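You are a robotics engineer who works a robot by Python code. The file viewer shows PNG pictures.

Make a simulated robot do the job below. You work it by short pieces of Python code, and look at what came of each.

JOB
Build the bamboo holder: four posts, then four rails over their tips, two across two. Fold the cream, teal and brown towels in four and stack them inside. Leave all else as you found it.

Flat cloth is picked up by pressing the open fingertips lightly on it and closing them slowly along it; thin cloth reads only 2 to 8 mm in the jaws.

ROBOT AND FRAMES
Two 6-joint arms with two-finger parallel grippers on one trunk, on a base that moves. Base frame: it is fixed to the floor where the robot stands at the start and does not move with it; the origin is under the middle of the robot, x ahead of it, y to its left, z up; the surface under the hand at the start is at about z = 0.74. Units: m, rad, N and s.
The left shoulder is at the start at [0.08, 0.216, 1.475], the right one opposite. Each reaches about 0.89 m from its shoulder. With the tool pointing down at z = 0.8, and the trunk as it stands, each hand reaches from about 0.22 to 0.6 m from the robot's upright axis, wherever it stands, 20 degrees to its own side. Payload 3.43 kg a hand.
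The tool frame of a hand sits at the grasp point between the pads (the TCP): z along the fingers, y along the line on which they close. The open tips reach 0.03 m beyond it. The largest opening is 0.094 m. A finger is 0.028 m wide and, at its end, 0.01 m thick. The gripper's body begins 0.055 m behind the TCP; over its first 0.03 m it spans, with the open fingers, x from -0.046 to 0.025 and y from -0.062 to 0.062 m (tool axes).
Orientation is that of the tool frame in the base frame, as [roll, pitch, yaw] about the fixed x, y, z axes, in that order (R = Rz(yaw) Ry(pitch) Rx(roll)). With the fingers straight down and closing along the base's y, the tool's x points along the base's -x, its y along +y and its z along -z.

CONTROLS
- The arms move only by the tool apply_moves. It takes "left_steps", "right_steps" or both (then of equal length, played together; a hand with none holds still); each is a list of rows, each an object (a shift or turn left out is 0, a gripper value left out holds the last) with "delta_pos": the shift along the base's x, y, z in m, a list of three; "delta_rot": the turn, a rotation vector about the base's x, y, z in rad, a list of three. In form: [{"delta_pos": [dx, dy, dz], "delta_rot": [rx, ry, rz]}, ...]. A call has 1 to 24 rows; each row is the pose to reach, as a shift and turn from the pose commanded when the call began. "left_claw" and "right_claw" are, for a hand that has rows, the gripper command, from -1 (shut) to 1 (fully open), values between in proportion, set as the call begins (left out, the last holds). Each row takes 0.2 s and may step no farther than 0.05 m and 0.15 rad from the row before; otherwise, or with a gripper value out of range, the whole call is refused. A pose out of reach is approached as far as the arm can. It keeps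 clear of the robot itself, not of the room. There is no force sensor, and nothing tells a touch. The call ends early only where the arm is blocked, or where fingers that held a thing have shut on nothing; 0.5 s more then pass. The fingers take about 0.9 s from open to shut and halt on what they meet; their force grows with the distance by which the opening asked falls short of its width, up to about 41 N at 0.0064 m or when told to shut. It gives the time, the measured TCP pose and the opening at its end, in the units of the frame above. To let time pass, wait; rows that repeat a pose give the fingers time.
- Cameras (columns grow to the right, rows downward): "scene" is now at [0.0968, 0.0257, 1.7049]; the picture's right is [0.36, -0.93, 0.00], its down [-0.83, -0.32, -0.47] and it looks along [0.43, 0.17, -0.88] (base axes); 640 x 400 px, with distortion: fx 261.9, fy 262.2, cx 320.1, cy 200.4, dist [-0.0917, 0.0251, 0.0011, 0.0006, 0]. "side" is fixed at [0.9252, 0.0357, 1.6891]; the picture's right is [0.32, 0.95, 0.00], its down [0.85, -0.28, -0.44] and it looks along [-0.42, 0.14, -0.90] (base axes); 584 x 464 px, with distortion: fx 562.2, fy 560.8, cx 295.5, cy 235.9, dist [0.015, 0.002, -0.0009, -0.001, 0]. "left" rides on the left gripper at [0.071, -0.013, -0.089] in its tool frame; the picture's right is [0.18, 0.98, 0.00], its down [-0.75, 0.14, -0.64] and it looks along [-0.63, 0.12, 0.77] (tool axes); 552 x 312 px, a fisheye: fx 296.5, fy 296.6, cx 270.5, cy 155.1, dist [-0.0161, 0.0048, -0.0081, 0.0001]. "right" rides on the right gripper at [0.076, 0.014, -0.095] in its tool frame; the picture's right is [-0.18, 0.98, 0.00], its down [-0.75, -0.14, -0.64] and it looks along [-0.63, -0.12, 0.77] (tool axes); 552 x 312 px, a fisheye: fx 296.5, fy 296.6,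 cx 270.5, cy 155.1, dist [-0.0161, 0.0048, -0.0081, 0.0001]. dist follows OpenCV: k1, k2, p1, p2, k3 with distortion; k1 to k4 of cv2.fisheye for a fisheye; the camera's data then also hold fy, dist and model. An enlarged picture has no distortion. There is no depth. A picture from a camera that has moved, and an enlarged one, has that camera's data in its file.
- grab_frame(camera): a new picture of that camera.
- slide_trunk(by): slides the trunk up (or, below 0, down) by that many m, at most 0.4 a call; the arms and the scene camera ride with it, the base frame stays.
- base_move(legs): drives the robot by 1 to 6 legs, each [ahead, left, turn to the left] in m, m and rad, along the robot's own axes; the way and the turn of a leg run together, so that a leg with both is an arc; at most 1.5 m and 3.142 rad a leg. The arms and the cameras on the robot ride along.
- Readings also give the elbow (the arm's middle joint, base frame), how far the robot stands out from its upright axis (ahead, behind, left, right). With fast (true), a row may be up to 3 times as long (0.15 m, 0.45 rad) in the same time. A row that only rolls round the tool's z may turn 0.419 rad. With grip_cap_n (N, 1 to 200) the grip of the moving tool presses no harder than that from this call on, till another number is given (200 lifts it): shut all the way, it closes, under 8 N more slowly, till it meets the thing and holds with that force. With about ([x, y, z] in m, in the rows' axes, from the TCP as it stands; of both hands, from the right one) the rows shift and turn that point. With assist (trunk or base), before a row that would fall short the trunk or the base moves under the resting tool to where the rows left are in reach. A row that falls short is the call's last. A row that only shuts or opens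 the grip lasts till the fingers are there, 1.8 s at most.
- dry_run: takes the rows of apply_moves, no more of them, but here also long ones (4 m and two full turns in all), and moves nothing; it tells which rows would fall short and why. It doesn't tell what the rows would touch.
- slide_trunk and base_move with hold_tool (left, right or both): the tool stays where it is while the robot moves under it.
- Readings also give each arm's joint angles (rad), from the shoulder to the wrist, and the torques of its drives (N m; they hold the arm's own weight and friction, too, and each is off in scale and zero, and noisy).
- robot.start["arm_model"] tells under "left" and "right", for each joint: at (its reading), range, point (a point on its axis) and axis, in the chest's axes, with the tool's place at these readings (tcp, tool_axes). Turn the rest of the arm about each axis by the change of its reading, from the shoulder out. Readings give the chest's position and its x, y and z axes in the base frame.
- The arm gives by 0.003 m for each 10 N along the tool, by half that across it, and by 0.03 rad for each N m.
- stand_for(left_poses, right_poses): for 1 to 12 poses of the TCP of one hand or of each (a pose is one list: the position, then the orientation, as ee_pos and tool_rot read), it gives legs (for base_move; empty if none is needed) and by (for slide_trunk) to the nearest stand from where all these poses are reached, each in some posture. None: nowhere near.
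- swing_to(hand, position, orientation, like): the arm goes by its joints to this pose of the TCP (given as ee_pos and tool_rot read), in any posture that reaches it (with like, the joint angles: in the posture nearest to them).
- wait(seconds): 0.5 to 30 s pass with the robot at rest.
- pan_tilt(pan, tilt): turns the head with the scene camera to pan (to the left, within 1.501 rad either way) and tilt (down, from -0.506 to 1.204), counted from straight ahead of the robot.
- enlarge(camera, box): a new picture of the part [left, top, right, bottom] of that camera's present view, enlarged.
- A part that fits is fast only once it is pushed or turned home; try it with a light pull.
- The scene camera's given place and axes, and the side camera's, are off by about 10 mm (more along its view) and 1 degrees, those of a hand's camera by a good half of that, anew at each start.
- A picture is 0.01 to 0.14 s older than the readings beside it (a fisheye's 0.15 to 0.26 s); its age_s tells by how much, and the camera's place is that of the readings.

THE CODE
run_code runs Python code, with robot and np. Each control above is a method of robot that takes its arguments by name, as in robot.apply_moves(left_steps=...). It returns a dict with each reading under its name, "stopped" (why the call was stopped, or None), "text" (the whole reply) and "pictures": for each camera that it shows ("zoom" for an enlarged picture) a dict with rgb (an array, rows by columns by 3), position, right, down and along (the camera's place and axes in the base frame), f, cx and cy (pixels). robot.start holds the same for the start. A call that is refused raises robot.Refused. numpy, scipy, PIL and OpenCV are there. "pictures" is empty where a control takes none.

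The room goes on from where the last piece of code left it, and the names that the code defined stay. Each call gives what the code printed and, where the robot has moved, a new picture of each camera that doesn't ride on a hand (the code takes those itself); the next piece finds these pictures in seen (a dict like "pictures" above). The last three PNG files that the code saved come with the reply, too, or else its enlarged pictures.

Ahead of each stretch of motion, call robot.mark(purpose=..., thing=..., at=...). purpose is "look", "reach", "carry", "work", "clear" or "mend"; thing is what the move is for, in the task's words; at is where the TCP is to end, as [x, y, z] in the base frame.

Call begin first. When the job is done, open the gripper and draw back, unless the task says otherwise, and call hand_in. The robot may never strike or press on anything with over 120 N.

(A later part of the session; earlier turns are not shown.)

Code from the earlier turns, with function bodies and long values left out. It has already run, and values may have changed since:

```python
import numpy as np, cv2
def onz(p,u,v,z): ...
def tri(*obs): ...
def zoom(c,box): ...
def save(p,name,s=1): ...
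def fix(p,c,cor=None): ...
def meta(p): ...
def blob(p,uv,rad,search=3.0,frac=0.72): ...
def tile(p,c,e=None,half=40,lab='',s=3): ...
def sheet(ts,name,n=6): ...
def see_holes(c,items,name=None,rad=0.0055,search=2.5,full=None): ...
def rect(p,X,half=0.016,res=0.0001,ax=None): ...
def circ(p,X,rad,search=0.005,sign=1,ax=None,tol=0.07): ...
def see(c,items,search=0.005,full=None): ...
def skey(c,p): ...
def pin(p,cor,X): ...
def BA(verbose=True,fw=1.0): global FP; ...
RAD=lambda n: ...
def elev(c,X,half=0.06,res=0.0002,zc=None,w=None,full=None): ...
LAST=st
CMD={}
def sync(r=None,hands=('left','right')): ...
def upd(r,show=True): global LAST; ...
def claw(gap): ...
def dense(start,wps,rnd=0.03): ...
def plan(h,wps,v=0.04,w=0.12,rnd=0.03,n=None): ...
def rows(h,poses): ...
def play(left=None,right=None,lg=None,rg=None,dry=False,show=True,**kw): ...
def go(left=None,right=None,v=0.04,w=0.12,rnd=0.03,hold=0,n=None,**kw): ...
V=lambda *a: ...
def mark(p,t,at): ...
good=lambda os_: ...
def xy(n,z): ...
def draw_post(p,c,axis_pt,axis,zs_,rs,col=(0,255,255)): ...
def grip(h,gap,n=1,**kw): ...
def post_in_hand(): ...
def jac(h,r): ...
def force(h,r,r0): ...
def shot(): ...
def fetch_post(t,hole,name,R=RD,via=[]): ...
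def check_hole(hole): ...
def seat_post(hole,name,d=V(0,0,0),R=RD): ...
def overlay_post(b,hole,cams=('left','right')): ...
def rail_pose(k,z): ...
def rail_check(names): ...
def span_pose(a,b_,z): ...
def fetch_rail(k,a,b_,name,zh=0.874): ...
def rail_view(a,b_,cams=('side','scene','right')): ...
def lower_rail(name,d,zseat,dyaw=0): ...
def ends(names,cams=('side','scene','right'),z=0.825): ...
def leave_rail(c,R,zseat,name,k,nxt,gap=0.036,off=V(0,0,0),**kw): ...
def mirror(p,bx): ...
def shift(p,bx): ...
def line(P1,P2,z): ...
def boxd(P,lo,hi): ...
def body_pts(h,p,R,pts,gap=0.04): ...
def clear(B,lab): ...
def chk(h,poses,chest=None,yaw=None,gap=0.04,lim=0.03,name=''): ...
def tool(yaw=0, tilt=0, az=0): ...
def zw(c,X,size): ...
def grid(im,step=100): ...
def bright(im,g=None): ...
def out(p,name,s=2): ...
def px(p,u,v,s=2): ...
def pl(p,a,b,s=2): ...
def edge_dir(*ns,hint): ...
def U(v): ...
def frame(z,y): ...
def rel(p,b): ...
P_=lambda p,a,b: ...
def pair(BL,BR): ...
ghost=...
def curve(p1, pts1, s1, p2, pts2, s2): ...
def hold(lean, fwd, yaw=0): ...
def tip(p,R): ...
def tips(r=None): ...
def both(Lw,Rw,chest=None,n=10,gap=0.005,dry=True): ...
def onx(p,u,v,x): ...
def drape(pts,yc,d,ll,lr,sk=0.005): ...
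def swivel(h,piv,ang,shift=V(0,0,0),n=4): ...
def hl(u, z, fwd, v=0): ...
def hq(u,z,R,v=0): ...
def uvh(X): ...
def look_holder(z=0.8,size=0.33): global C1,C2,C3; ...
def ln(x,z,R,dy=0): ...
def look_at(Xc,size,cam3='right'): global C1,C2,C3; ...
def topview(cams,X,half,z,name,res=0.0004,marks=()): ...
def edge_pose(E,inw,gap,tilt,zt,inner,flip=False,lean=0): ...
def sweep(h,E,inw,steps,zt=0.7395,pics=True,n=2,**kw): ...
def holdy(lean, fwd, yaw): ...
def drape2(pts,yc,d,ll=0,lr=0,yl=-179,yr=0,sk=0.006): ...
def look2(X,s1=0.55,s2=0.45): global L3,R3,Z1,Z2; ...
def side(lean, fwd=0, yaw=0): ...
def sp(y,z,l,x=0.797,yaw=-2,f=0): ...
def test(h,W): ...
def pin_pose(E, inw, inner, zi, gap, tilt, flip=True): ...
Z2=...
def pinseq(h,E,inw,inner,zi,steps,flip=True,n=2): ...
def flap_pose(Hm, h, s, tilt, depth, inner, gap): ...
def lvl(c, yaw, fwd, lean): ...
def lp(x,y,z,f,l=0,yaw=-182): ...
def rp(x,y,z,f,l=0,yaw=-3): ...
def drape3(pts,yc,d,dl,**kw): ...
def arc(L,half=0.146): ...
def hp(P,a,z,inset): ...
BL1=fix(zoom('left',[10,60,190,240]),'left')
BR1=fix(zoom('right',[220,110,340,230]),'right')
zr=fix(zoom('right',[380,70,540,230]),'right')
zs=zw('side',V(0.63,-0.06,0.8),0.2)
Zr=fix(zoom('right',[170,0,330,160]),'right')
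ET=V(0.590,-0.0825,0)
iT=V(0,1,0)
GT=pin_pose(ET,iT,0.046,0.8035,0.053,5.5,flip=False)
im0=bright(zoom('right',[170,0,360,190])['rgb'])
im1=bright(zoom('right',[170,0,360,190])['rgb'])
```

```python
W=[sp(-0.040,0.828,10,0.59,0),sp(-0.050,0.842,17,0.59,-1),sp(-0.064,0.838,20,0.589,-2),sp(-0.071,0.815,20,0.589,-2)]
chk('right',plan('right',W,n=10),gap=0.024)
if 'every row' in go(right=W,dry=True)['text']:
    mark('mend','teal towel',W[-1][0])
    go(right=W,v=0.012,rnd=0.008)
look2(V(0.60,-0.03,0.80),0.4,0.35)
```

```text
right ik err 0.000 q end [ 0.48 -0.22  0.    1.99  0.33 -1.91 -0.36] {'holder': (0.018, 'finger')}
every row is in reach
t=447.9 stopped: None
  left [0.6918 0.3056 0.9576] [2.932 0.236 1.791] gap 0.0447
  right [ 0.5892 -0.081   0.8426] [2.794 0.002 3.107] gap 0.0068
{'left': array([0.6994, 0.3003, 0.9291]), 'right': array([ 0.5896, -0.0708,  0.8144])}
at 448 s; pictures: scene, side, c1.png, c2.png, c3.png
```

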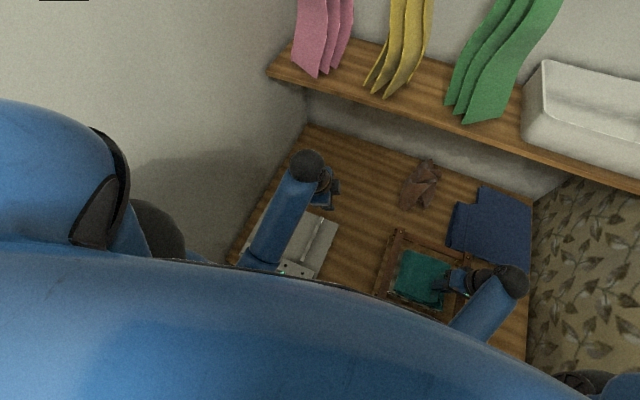

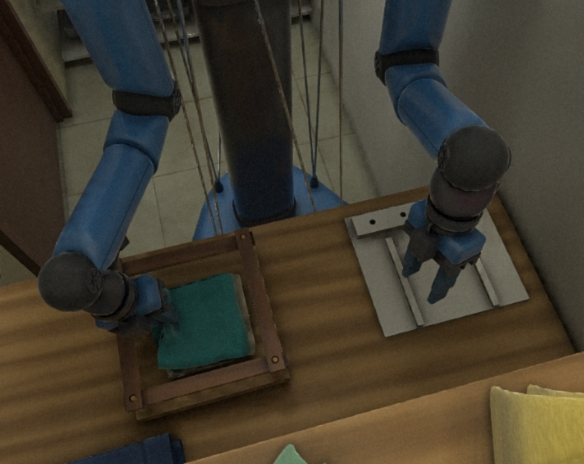

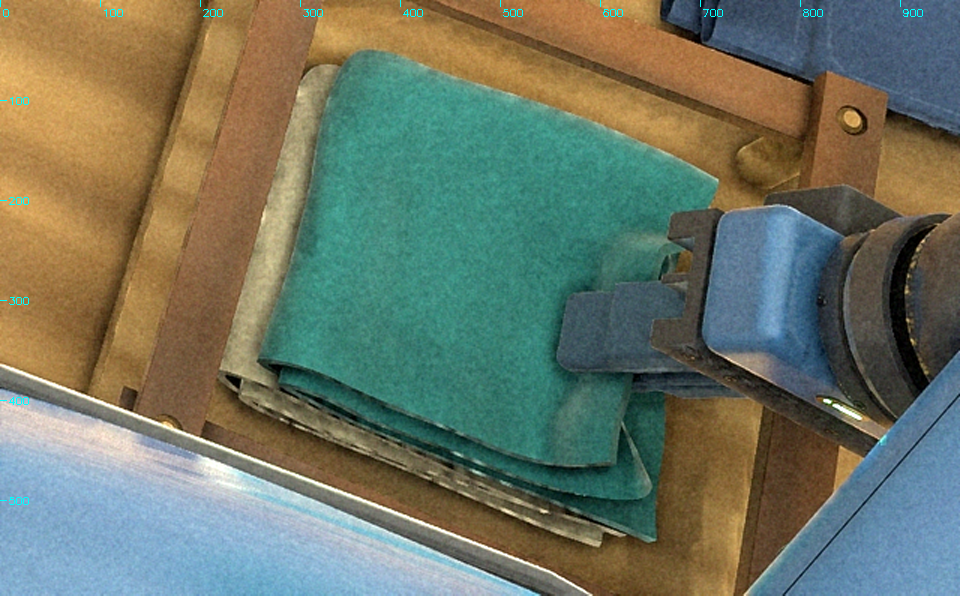

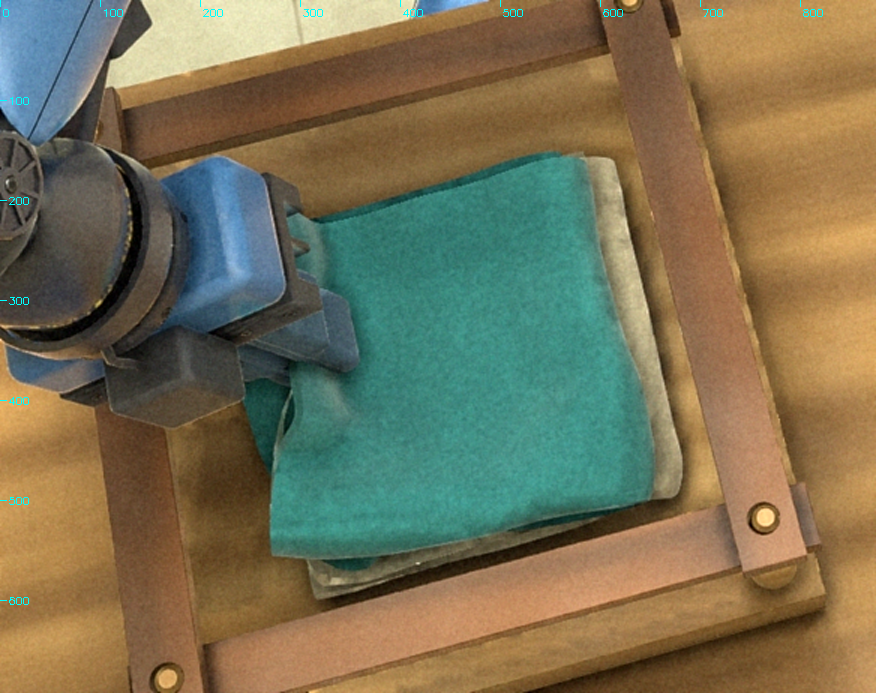

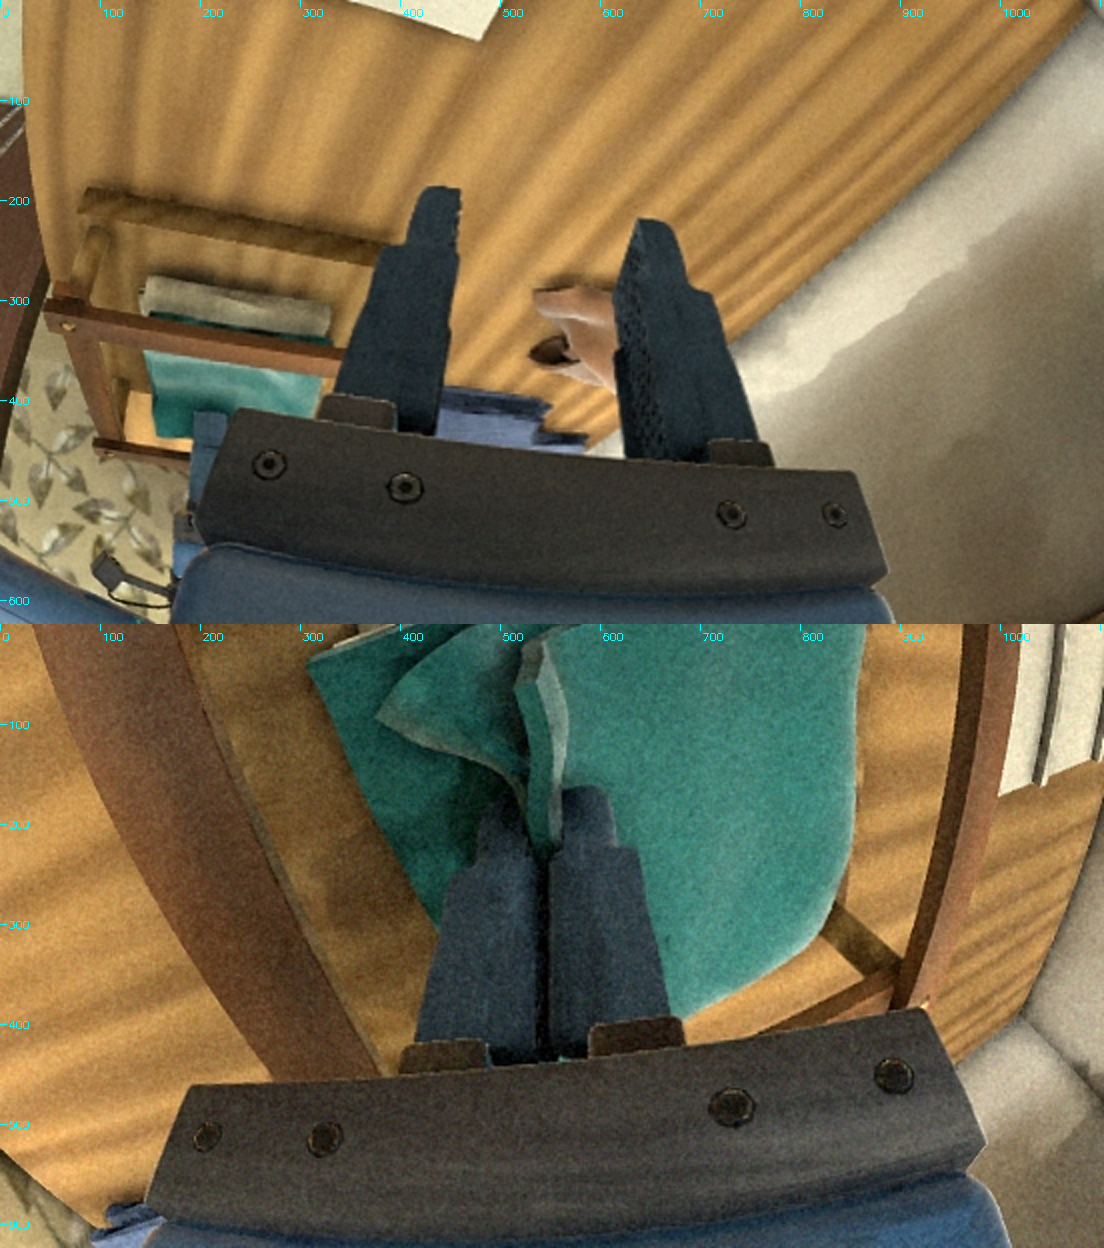

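```python
W=[sp(-0.076,0.828,19,0.589,-2),sp(-0.084,0.868,17,0.589,-2)]
chk('right',plan('right',W,n=10),gap=0.028)
mark('clear','teal towel',W[-1][0])
play(right=[CMD['right']]*2,rg=0.028,show=False)
go(right=W,n=4)
look2(V(0.60,-0.03,0.80),0.4,0.35)
```

```text
right ik err 0.011 q end [ 0.48 -0.22  0.    2.16  0.3  -2.01 -0.33] {'holder': (0.013, 'finger')}
t=449.9 stopped: None
  left [0.6918 0.3055 0.9575] [2.932 0.236 1.791] gap 0.0447
  right [ 0.5894 -0.0888  0.8788] [2.829 0.009 3.105] gap 0.0278
{'left': array([0.6994, 0.3002, 0.929 ]), 'right': array([ 0.59  , -0.0796,  0.8503])}
at 450 s; pictures: scene, side, c1.png, c2.png, c3.png
```

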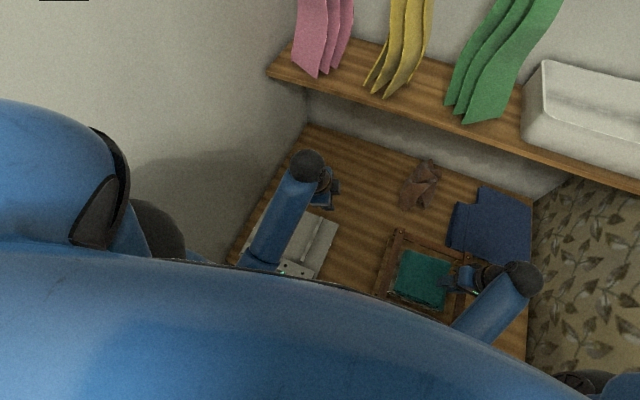

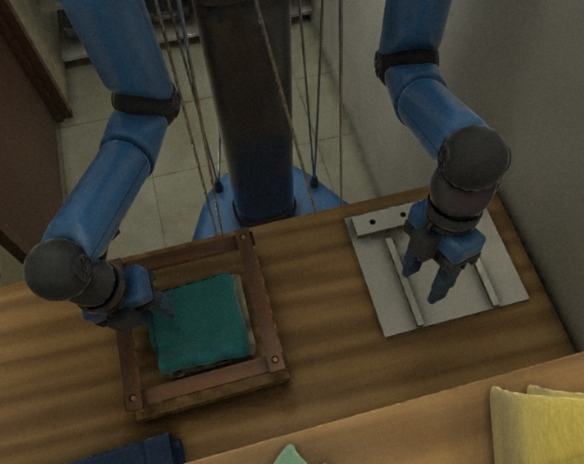

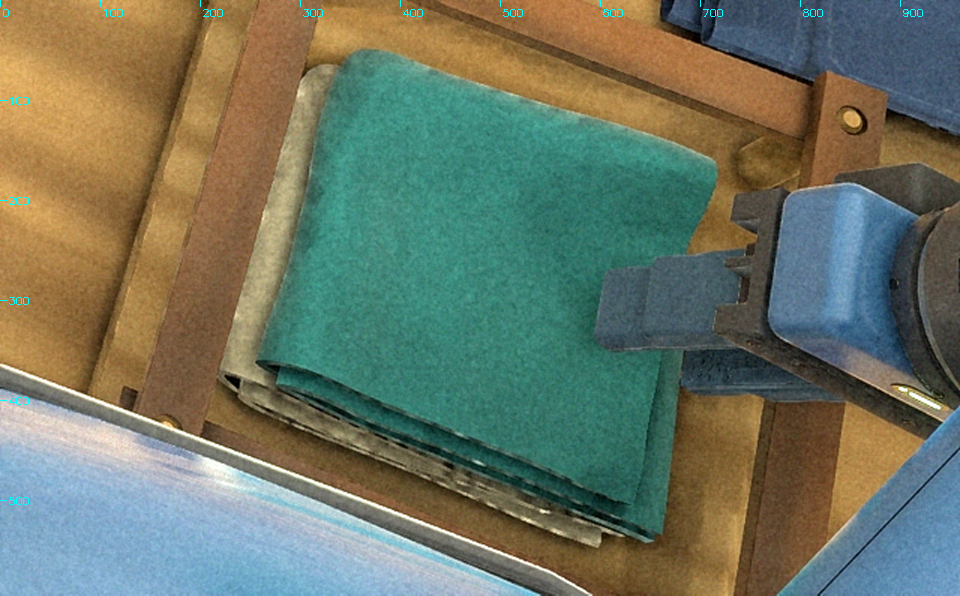

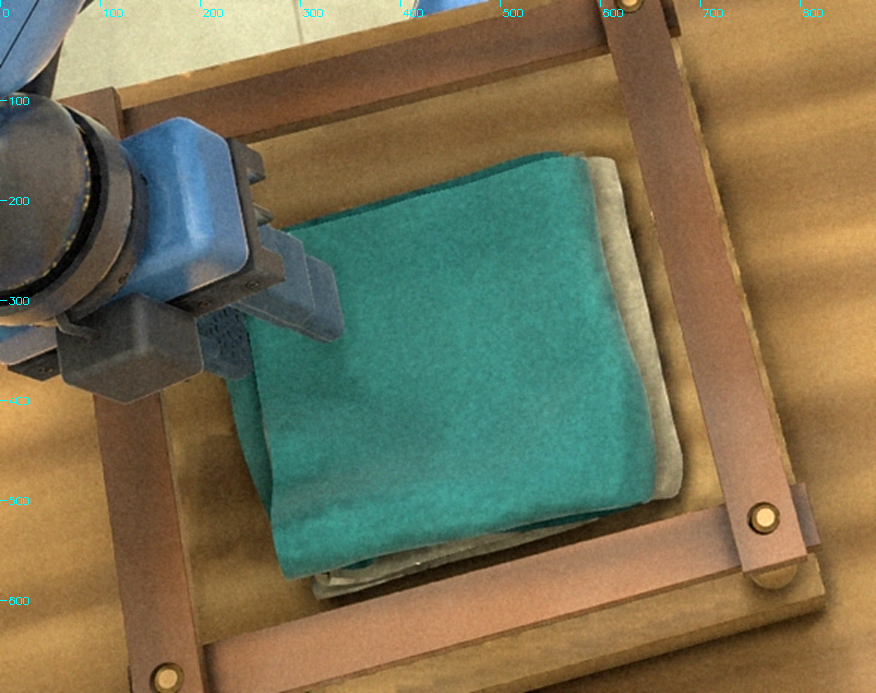

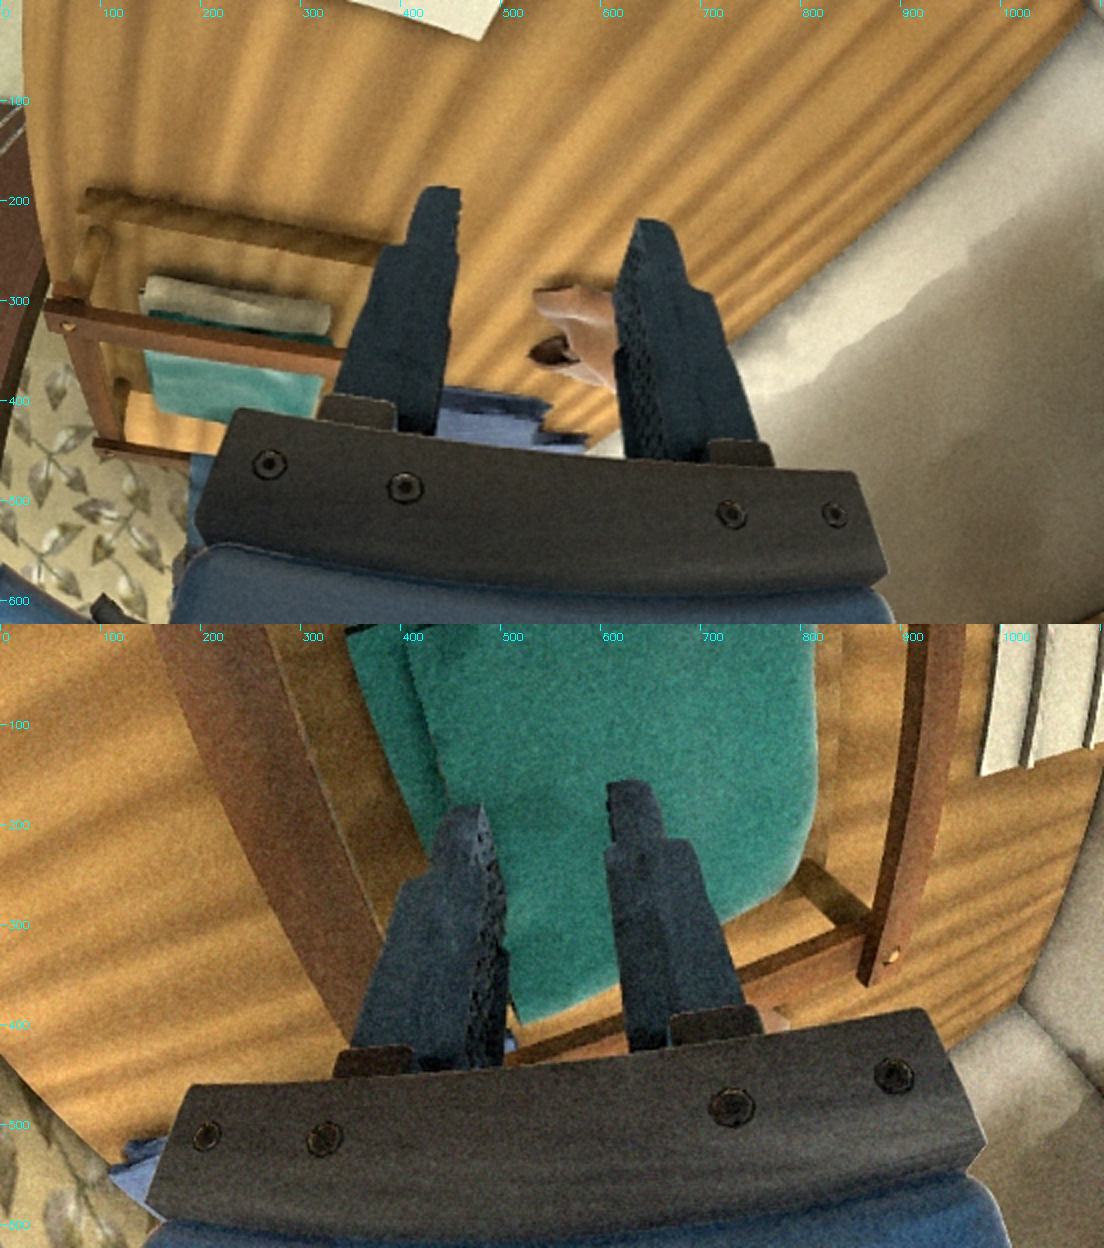

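```python
sync()
out(zw('scene',V(0.545,-0.07,0.79),0.13),'c2.png',1.5)
BS2=zw('scene',V(0.93,0.03,0.75),0.3);out(BS2,'c1.png',1.5)
BL2=fix(zoom('left',[250,130,330,210]),'left');out(BL2,'c3.png',1.8)
C=tri(px(BL1,527,210,1.8),px(BR1,811,487,1.8));print('corner',C)
print('left bend',tri(px(BL1,656,352,1.8),px(BR1,745,575,1.8)))
print('right bend',tri(px(BL1,413,332,1.8),px(BR1,510,368,1.8)))
curve(BR1,[(750,465),(680,425),(620,390),(565,373)],1.8,BL1,[(527,210),(490,230),(455,260),(430,300),(413,332),(420,375)],1.8)
print('tube tip',tri(px(BL1,192,290,1.8),px(BR1,530,335,1.8)))
```

```text
corner (array([0.8396, 0.0609, 0.7429]), [0.0001, 0.0001])
left bend (array([0.8712, 0.0867, 0.7471]), [0.0041, 0.0041])
right bend (array([0.8856, 0.0162, 0.7425]), [0.0044, 0.0044])
   (750, 465) [0.8472 0.0494 0.7461] [0.0, 0.0] [481. 237.]
   (680, 425) [0.8584 0.0372 0.7448] [0.0, 0.0] [449. 270.]
   (620, 390) [0.869  0.0278 0.7424] [0.0, 0.0] [431. 298.]
   (565, 373) [0.8786 0.0207 0.743 ] [0.0001, 0.0001] [416. 327.]
tube tip (array([ 0.8607, -0.0105,  0.7631]), [0.0002, 0.0002])
at 450 s; pictures: c2.png, c1.png, c3.png
```

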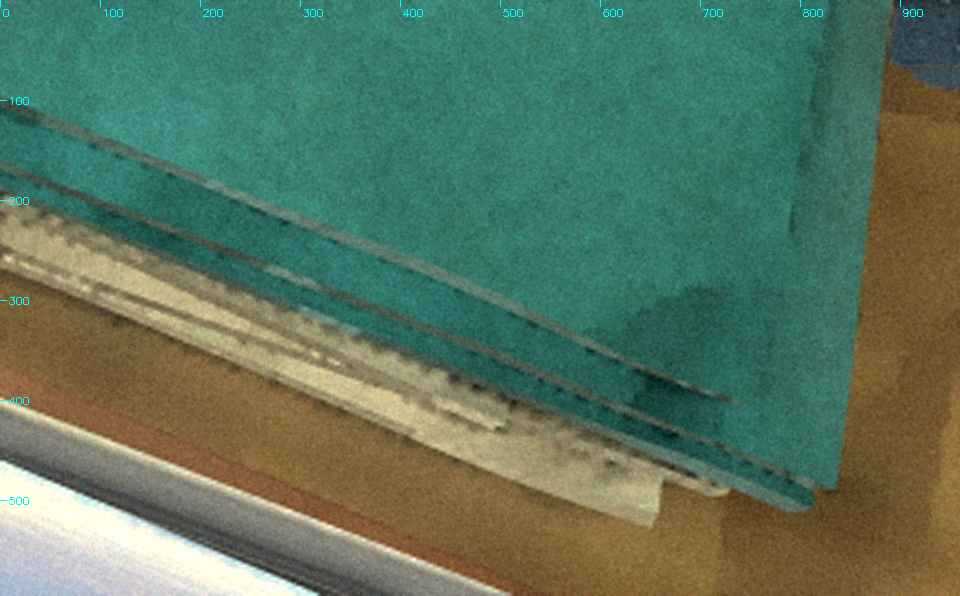

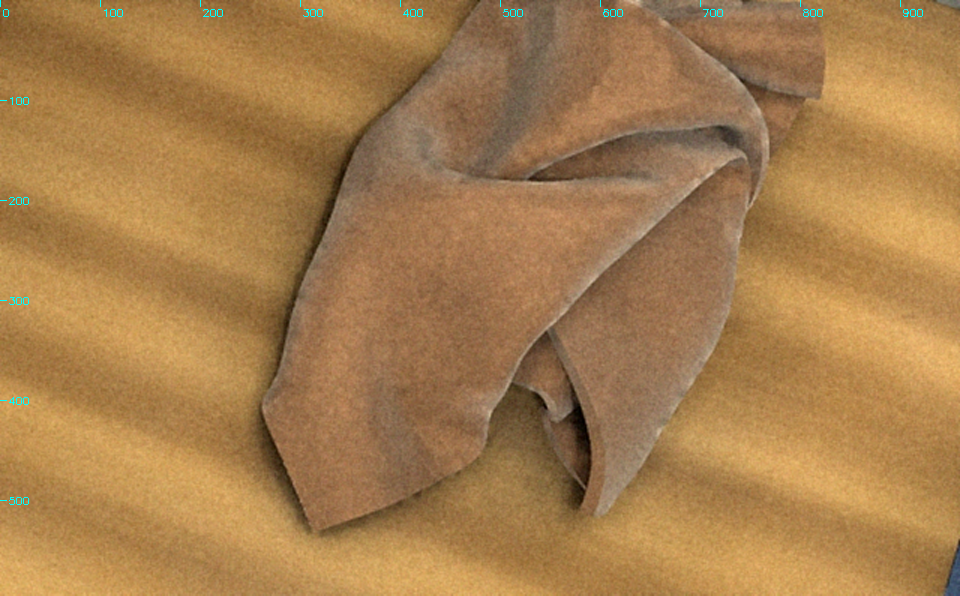

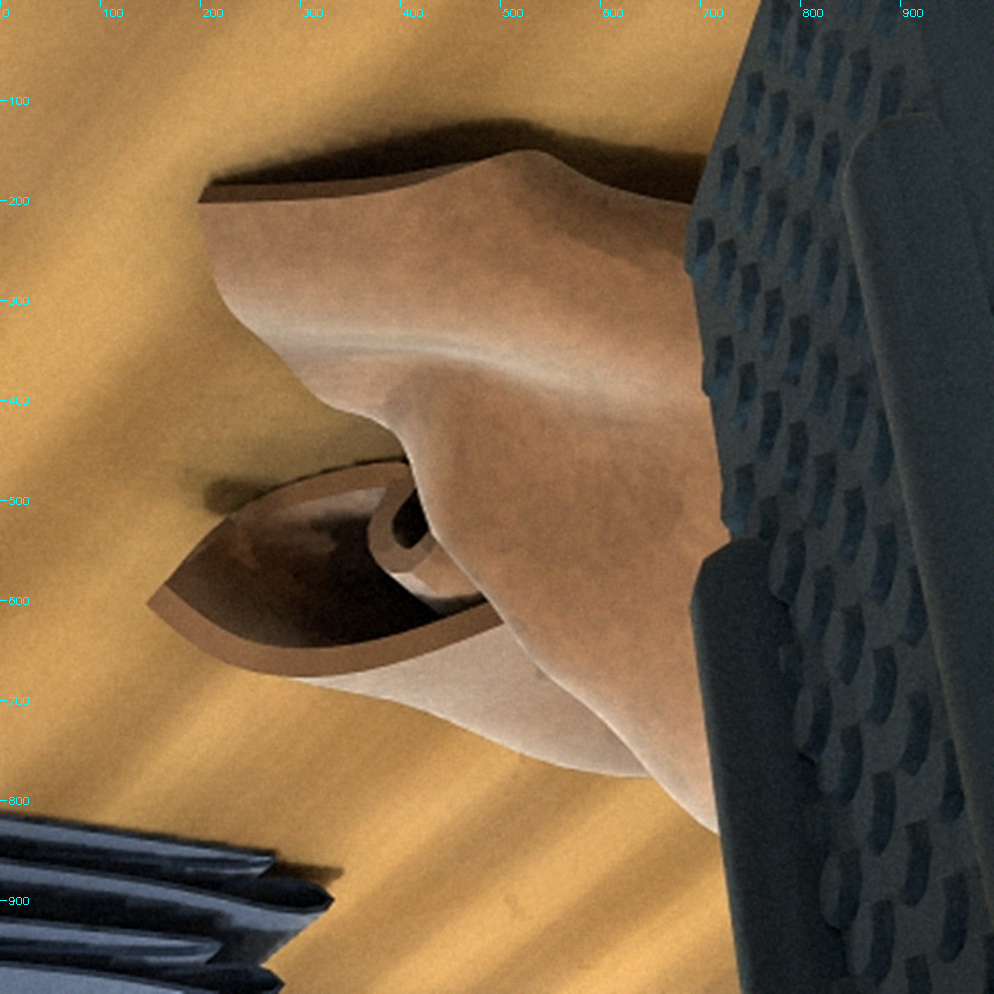

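```python
Q=tri(px(BL1,192,290,1.8),px(BR1,530,335,1.8),px(BL2,148,603,1.8),px(BS2,603,515,1.5));print(Q)
print('upper');UH=curve(BL2,[(175,630),(200,650),(240,668),(280,677),(370,672),(440,650),(500,627)],1.8,BS2,[(603,515),(605,490),(603,460),(590,410),(570,365),(552,330)],1.5)
print('upper b');curve(BL2,[(175,630),(200,650),(240,668),(280,677),(370,672)],1.8,BR1,[(530,338),(470,395),(410,440),(360,466)],1.8)
print('lower');LH=curve(BR1,[(518,314),(505,293),(492,272),(480,252)],1.8,BL2,[(148,603),(165,583),(195,550),(225,520),(300,480),(400,462)],1.8)
curve(BL2,[(225,520),(260,497),(300,480),(400,462)],1.8,BL1,[(215,292),(280,318),(340,345),(385,385)],1.8)
print('P',tri(px(BL1,527,210,1.8),px(BR1,811,487,1.8),px(BL2,199,202,1.8),px(BS2,316,531,1.5)))
print('P left hem');curve(BL2,[(300,200),(400,187),(470,165),(525,151)],1.8,BS2,[(316,531),(290,470),(263,410),(280,370)],1.5)
print('P right hem');curve(BL2,[(208,260),(225,305),(275,350),(325,402)],1.8,BS2,[(316,531),(380,510),(440,482),(485,448),(490,410)],1.5)
```

```text
(array([ 0.8608, -0.0113,  0.7629]), [0.0005, 0.0009, 0.0015, 0.0019])
upper
   (175, 630) [ 0.8639 -0.0118  0.7656] [0.0001, 0.0001] [604. 506.]
   (200, 650) [ 0.8666 -0.0102  0.7697] [0.0001, 0.0001] [605. 490.]
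   (240, 668) [ 0.8713 -0.0074  0.774 ] [0.0, 0.0] [603. 467.]
   (280, 677) [ 0.8761 -0.0044  0.7768] [0.0, 0.0] [599. 445.]
   (370, 672) [0.8879 0.0017 0.7782] [0.0001, 0.0001] [587. 402.]
   (440, 650) [0.8978 0.0067 0.7764] [0.0, 0.0] [573. 371.]
   (500, 627) [0.9064 0.0108 0.7739] [0.0, 0.0] [560. 346.]
upper b
   (175, 630) [ 0.8628 -0.0099  0.7668] [0.0, 0.0] [514. 353.]
   (200, 650) [ 0.8661 -0.0092  0.7704] [0.0, 0.0] [496. 371.]
   (240, 668) [ 0.8713 -0.0074  0.774 ] [0.0, 0.0] [473. 392.]
   (280, 677) [ 0.8768 -0.0055  0.7761] [0.0, 0.0] [451. 409.]
   (370, 672) [0.8889 0.0001 0.7772] [0.0001, 0.0001] [415. 436.]
lower
   (518, 314) [ 0.8743 -0.0028  0.7486] [0.0, 0.0] [244. 510.]
   (505, 293) [ 0.8763 -0.0067  0.7461] [0.0, 0.0] [242. 511.]
   (492, 272) [ 0.8785 -0.0104  0.7435] [0.0, 0.0] [242. 511.]
   (480, 252) [ 0.8801 -0.0142  0.7413] [0.0, 0.0] [239. 513.]
   (225, 520) [ 0.8813 -0.0207  0.7384] [0.0, 0.0] [263. 311.]
   (260, 497) [ 0.8864 -0.0174  0.7355] [0.0, 0.0] [293. 324.]
   (300, 480) [ 0.8893 -0.0092  0.7371] [0.0, 0.0] [327. 339.]
   (400, 462) [0.9016 0.001  0.7387] [0.0, 0.0] [382. 382.]
P (array([0.8392, 0.0608, 0.743 ]), [0.0005, 0.0001, 0.0013, 0.0007])
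P left hem
   (300, 200) [0.849  0.0684 0.7462] [0.0001, 0.0001] [300. 493.]
   (400, 187) [0.8598 0.0769 0.7484] [0.0, 0.0] [281. 450.]
   (470, 165) [0.8684 0.0819 0.7468] [0.0, 0.0] [269. 423.]
   (525, 151) [0.8768 0.0836 0.7441] [0.0, 0.0] [267. 401.]
P right hem
   (208, 260) [0.8391 0.0582 0.7507] [0.0, 0.0] [332. 526.]
   (225, 305) [0.8456 0.0497 0.7513] [0.0, 0.0] [365. 515.]
   (275, 350) [0.8616 0.0349 0.7464] [0.0, 0.0] [420. 491.]
   (325, 402) [0.875  0.0243 0.7465] [0.0, 0.0] [464. 464.]
at 450 s; pictures: none, as the robot has not moved
```

```python
for uv in ((630,475),(660,430),(715,345)): print(onz(*px(BS2,*uv,1.5),0.76))
for uv in ((200,400),(228,500),(250,570)): print(onz(*px(BL1,*uv,1.8),0.77))
for f in (12,16,20):
    GQ=tip((0.877,-0.0095,0.7525),side(0,f,0))
    W=[sp(-0.075,0.875,12,0.66,0,4),sp(-0.03,0.865,4,0.79,0,f-4),(GQ[0]-0.05*GQ[1][:,2],GQ[1]),GQ]
    chk('right',plan('right',W,n=20),gap=0.036,name=str(f),lim=0.04)
    test('right',W)
```

```text
[ 0.8798 -0.019   0.76  ]
[ 0.8976 -0.025   0.76  ]
[ 0.9318 -0.0362  0.76  ]
[ 0.8893 -0.018   0.77  ]
[ 0.9236 -0.0279  0.77  ]
[ 0.9512 -0.0352  0.77  ]
12 right ik err 0.000 q end [-0.03  0.39  0.    1.09 -0.01 -1.27  0.03] {'holder': (0.023, 'tip'), 'table': (0.03, 'finger')}
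right every row is in reach
16 right ik err 0.000 q end [-0.03  0.34  0.    1.15 -0.01 -1.21  0.03] {'holder': (0.021, 'cam'), 'table': (0.029, 'finger')}
right every row is in reach
20 right ik err 0.000 q end [-0.04  0.29  0.    1.21 -0.01 -1.15  0.03] {'holder': (0.012, 'cam'), 'table': (0.027, 'finger')}
right every row is in reach
at 450 s; pictures: scene, side
```

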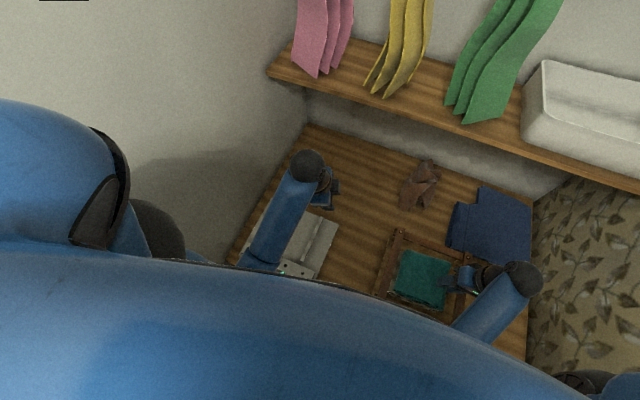

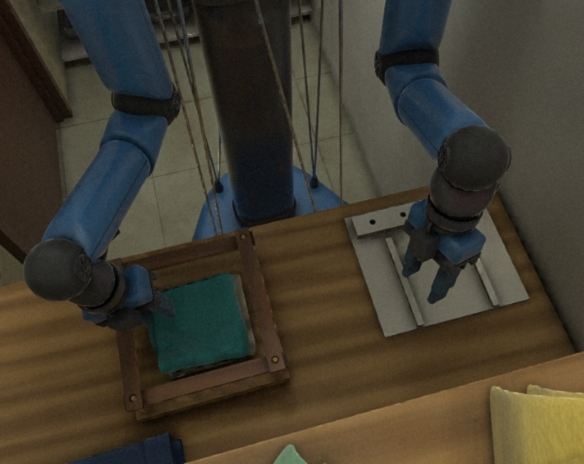

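```python
GQ=tip((0.877,-0.0115,0.7525),side(0,16,-5))
W=[sp(-0.07,0.885,12,0.66,-2,6),sp(-0.03,0.875,4,0.79,-4,12),(GQ[0]-0.05*GQ[1][:,2],GQ[1])]
chk('right',plan('right',W+[GQ],n=20),gap=0.038,lim=0.04)
if 'every row' in go(right=W,dry=True)['text']:
    mark('reach','brown towel',GQ[0])
    go(right=W,rg=0.038)
    Zr=fix(zoom('right',[180,30,380,230]),'right');out(ghost(Zr,'right',GQ[0],GQ[1],0.038),'c3.png',1.8)
    Zs=zw('scene',V(0.9,0.02,0.76),0.3);out(ghost(Zs,'right',GQ[0],GQ[1],0.038),'c1.png',1.5)
```

```text
right ik err 0.000 q end [-0.04  0.34  0.    1.15 -0.04 -1.21  0.13] {'holder': (0.023, 'tip'), 'table': (0.029, 'finger')}
every row is in reach
t=452.5 stopped: None
  left [0.6919 0.3057 0.9575] [2.932 0.236 1.791] gap 0.0447
  right [ 0.8554 -0.009   0.8305] [-3.138  0.274  3.054] gap 0.0378
at 452 s; pictures: scene, side, c3.png, c1.png
```

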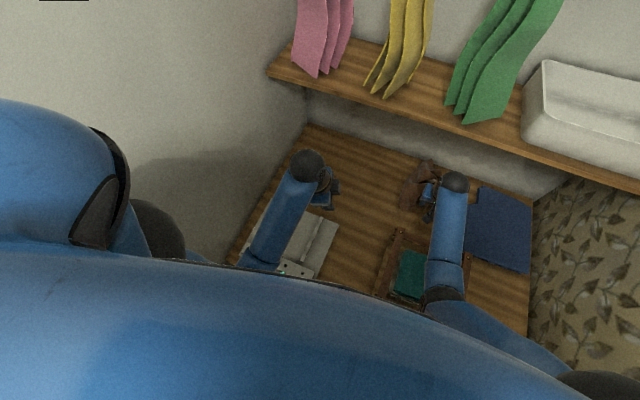

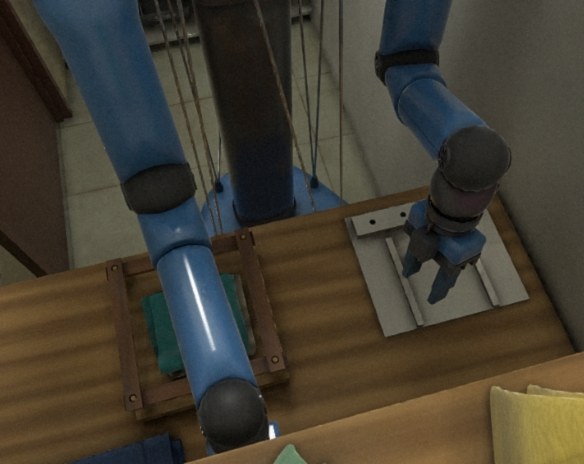

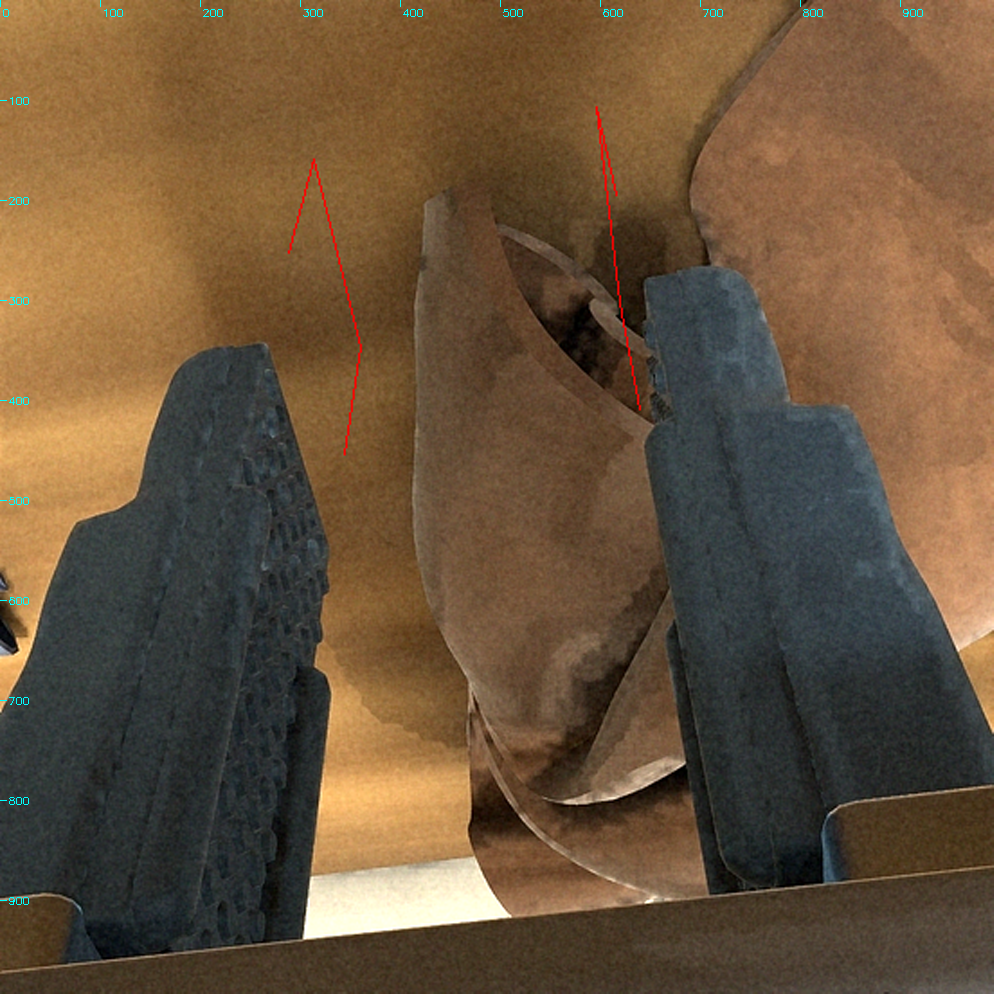

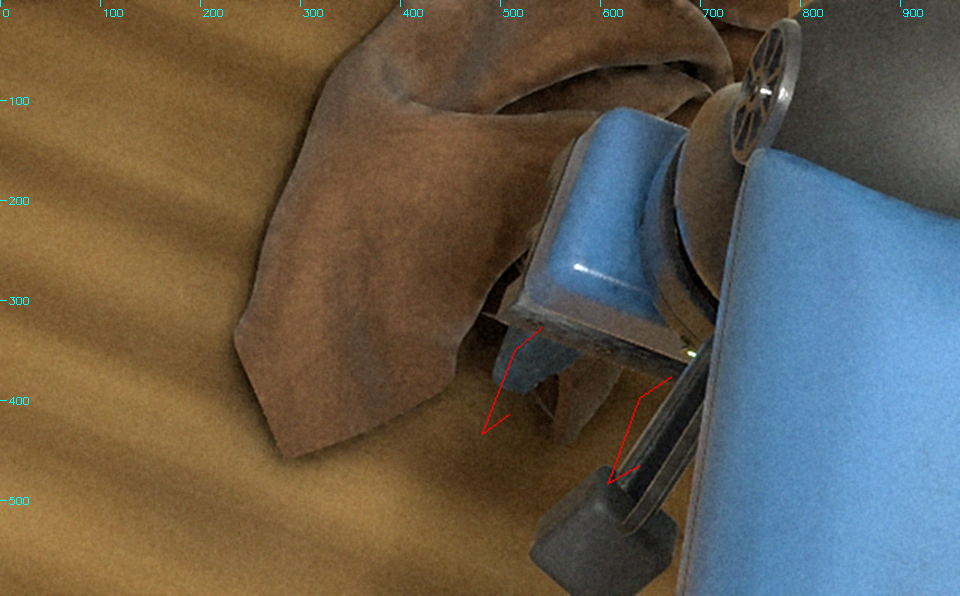

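```python
go(right=[GQ],n=3,show=False)
im0=bright(zoom('right',[180,30,380,230])['rgb'])
G2=(GQ[0]+V(0,-0.001,-0.001),GQ[1])
go(right=[G2],rg=0.016,n=2,show=False);im1=bright(zoom('right',[180,30,380,230])['rgb'])
play(right=[G2]*2,rg=0)
im2=bright(zoom('right',[180,30,380,230])['rgb']);save(np.hstack([im0,im1,im2]),'c3.png')
Zs=zw('scene',V(0.9,0.02,0.76),0.3);out(Zs,'c1.png',1.5)
Zl=fix(zoom('left',[240,120,340,220]),'left');out(Zl,'c2.png',1.6)
```

```text
t=456.2 stopped: None
  left [0.6919 0.3056 0.9575] [2.932 0.236 1.791] gap 0.0447
  right [ 0.8687 -0.0115  0.7803] [-3.14   0.278  3.054] gap 0.0028
at 456 s; pictures: scene, side, c3.png, c1.png, c2.png
```

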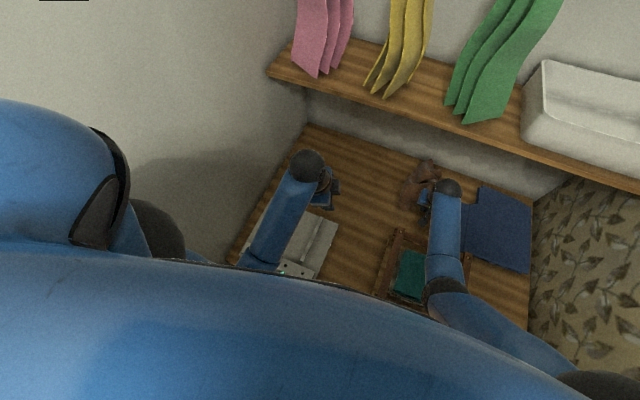

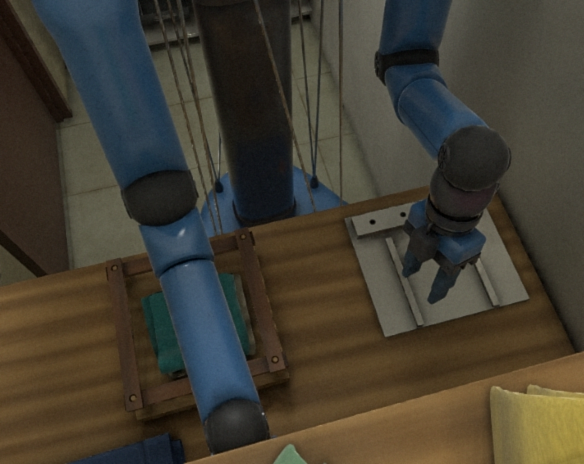

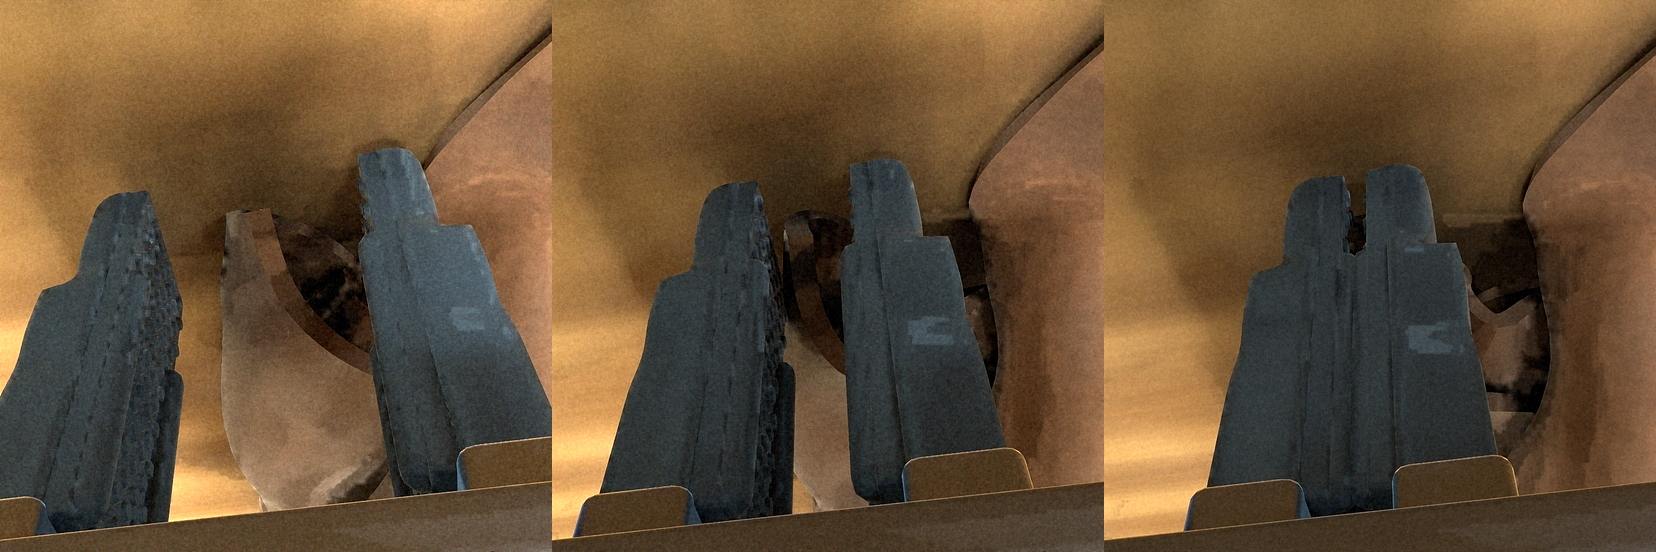

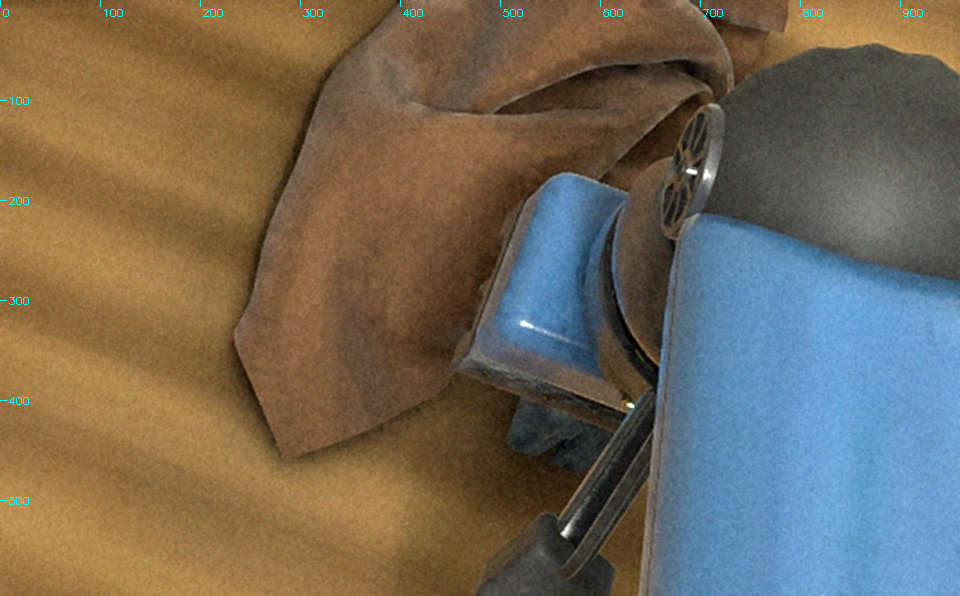

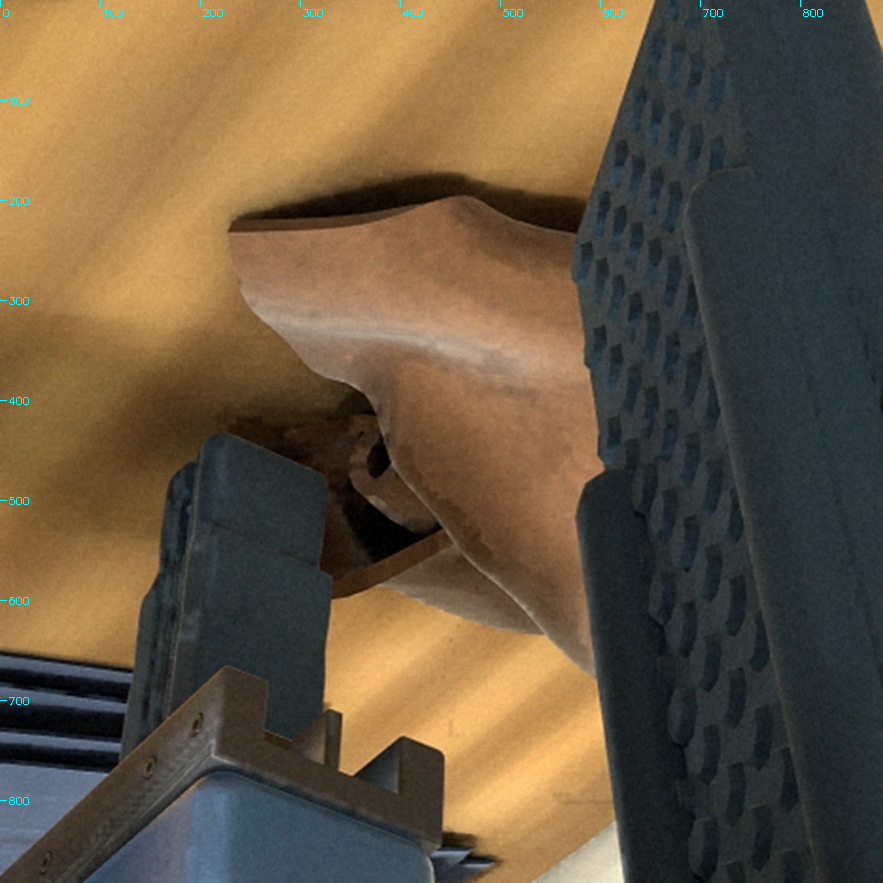

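```python
P0=V(0.8392,0.0608,0);hP=U(V(0.654,-0.756,0));sP=V(-hP[1],hP[0],0)
EP=P0+0.017*hP
GP=edge_pose(EP,sP,0.045,3,0.739,0.034)
GP2=edge_pose(EP,sP,0.01,5,0.739,0.022)
for y,l,yw in ((-0.05,15,5),(-0.06,20,10),(-0.07,20,15),(-0.06,25,20)):
    RQ=sp(y,0.79,l,0.87,yw,12)
    print(y,l,yw)
    pair(chk('left',[GP,GP2,(GP[0]+V(0,0,0.04),GP[1])],gap=0.045),chk('right',[RQ]*3,gap=0.004))
```

```text
-0.05 15 5
 left ik err 0.039 q end [-0.62  0.94  0.    0.22 -0.06 -1.07 -0.21] {'table': (0.017, 'finger')}
 right ik err 0.000 q end [ 0.18  0.4   0.    1.16  0.31 -1.44 -0.32] {}
  arms apart -0.001 at 0
-0.06 20 10
 left ik err 0.039 q end [-0.62  0.94  0.    0.22 -0.06 -1.07 -0.21] {'table': (0.017, 'finger')}
 right ik err 0.000 q end [ 0.24  0.47  0.    1.04  0.4  -1.47 -0.49] {}
  arms apart 0.018 at 0
-0.07 20 15
 left ik err 0.039 q end [-0.62  0.94  0.    0.22 -0.06 -1.07 -0.21] {'table': (0.017, 'finger')}
 right ik err 0.000 q end [ 0.26  0.51  0.    0.98  0.41 -1.49 -0.6 ] {}
  arms apart 0.03 at 0
-0.06 25 20
 left ik err 0.039 q end [-0.62  0.94  0.    0.22 -0.06 -1.07 -0.21] {'table': (0.017, 'finger')}
 right ik err 0.000 q end [ 0.27  0.59  0.    0.81  0.47 -1.51 -0.73] {}
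  arms apart 0.033 at 0
at 456 s; pictures: none, as the robot has not moved
```

```python
RQ=sp(-0.068,0.795,20,0.868,15,12)
for cz in (1.34,1.32,1.30):
  for ln in (0,3,-3):
    GP=edge_pose(EP,sP,0.045,3,0.739,0.034,lean=ln);GP2=edge_pose(EP,sP,0.01,5,0.739,0.022,lean=ln)
    ch=V(0.265,0.1937,cz);print(cz,ln,GP[1][:,2].round(2))
    pair(chk('left',[GP2,GP],ch,gap=0.045),chk('right',[RQ]*2,ch,gap=0.004))
```

```text
1.34 0 [ 0.04  0.03 -1.  ]
 left ik err 0.027 q end [-0.61  0.92  0.    0.22 -0.06 -1.04 -0.21] {'table': (0.017, 'finger')}
 right ik err 0.000 q end [ 0.26  0.48  0.    1.13  0.4  -1.61 -0.55] {}
  arms apart 0.031 at 1
1.34 3 [ 0.01  0.07 -1.  ]
 left ik err 0.034 q end [-0.62  0.93  0.    0.22 -0.07 -1.08 -0.2 ] {'table': (0.017, 'finger')}
 right ik err 0.000 q end [ 0.26  0.48  0.    1.13  0.4  -1.61 -0.55] {}
  arms apart 0.028 at 1
1.34 -3 [ 0.07 -0.01 -1.  ]
 left ik err 0.019 q end [-0.61  0.92  0.    0.22 -0.04 -1.01 -0.22] {'table': (0.017, 'finger')}
 right ik err 0.000 q end [ 0.26  0.48  0.    1.13  0.4  -1.61 -0.55] {}
  arms apart 0.034 at 1
1.32 0 [ 0.04  0.03 -1.  ]
 left ik err 0.019 q end [-0.61  0.95  0.    0.22 -0.05 -1.1  -0.21] {'table': (0.017, 'finger')}
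 right ik err 0.000 q end [ 0.26  0.48  0.    1.2   0.41 -1.67 -0.52] {}
  arms apart 0.031 at 1
1.32 3 [ 0.01  0.07 -1.  ]
 left ik err 0.027 q end [-0.62  0.96  0.    0.22 -0.07 -1.13 -0.21] {'table': (0.017, 'finger')}
 right ik err 0.000 q end [ 0.26  0.48  0.    1.2   0.41 -1.67 -0.52] {}
  arms apart 0.028 at 1
1.32 -3 [ 0.07 -0.01 -1.  ]
 left ik err 0.011 q end [-0.61  0.95  0.    0.22 -0.04 -1.07 -0.22] {'table': (0.017, 'finger')}
 right ik err 0.000 q end [ 0.26  0.48  0.    1.2   0.41 -1.67 -0.52] {}
  arms apart 0.034 at 1
1.3 0 [ 0.04  0.03 -1.  ]
 left ik err 0.012 q end [-0.62  0.98  0.    0.22 -0.05 -1.15 -0.22] {'table': (0.017, 'finger')}
 right ik err 0.000 q end [ 0.26  0.48  0.    1.26  0.41 -1.72 -0.5 ] {}
  arms apart 0.031 at 1
1.3 3 [ 0.01  0.07 -1.  ]
 left ik err 0.019 q end [-0.62  0.99  0.    0.22 -0.07 -1.18 -0.21] {'table': (0.017, 'finger')}
 right ik err 0.000 q end [ 0.26  0.48  0.    1.26  0.41 -1.72 -0.5 ] {}
  arms apart 0.028 at 1
1.3 -3 [ 0.07 -0.01 -1.  ]
 left ik err 0.004 q end [-0.61  0.98  0.    0.22 -0.04 -1.12 -0.22] {'table': (0.017, 'finger')}
 right ik err 0.000 q end [ 0.26  0.48  0.    1.26  0.41 -1.72 -0.5 ] {}
  arms apart 0.034 at 1
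at 456 s; pictures: none, as the robot has not moved
```

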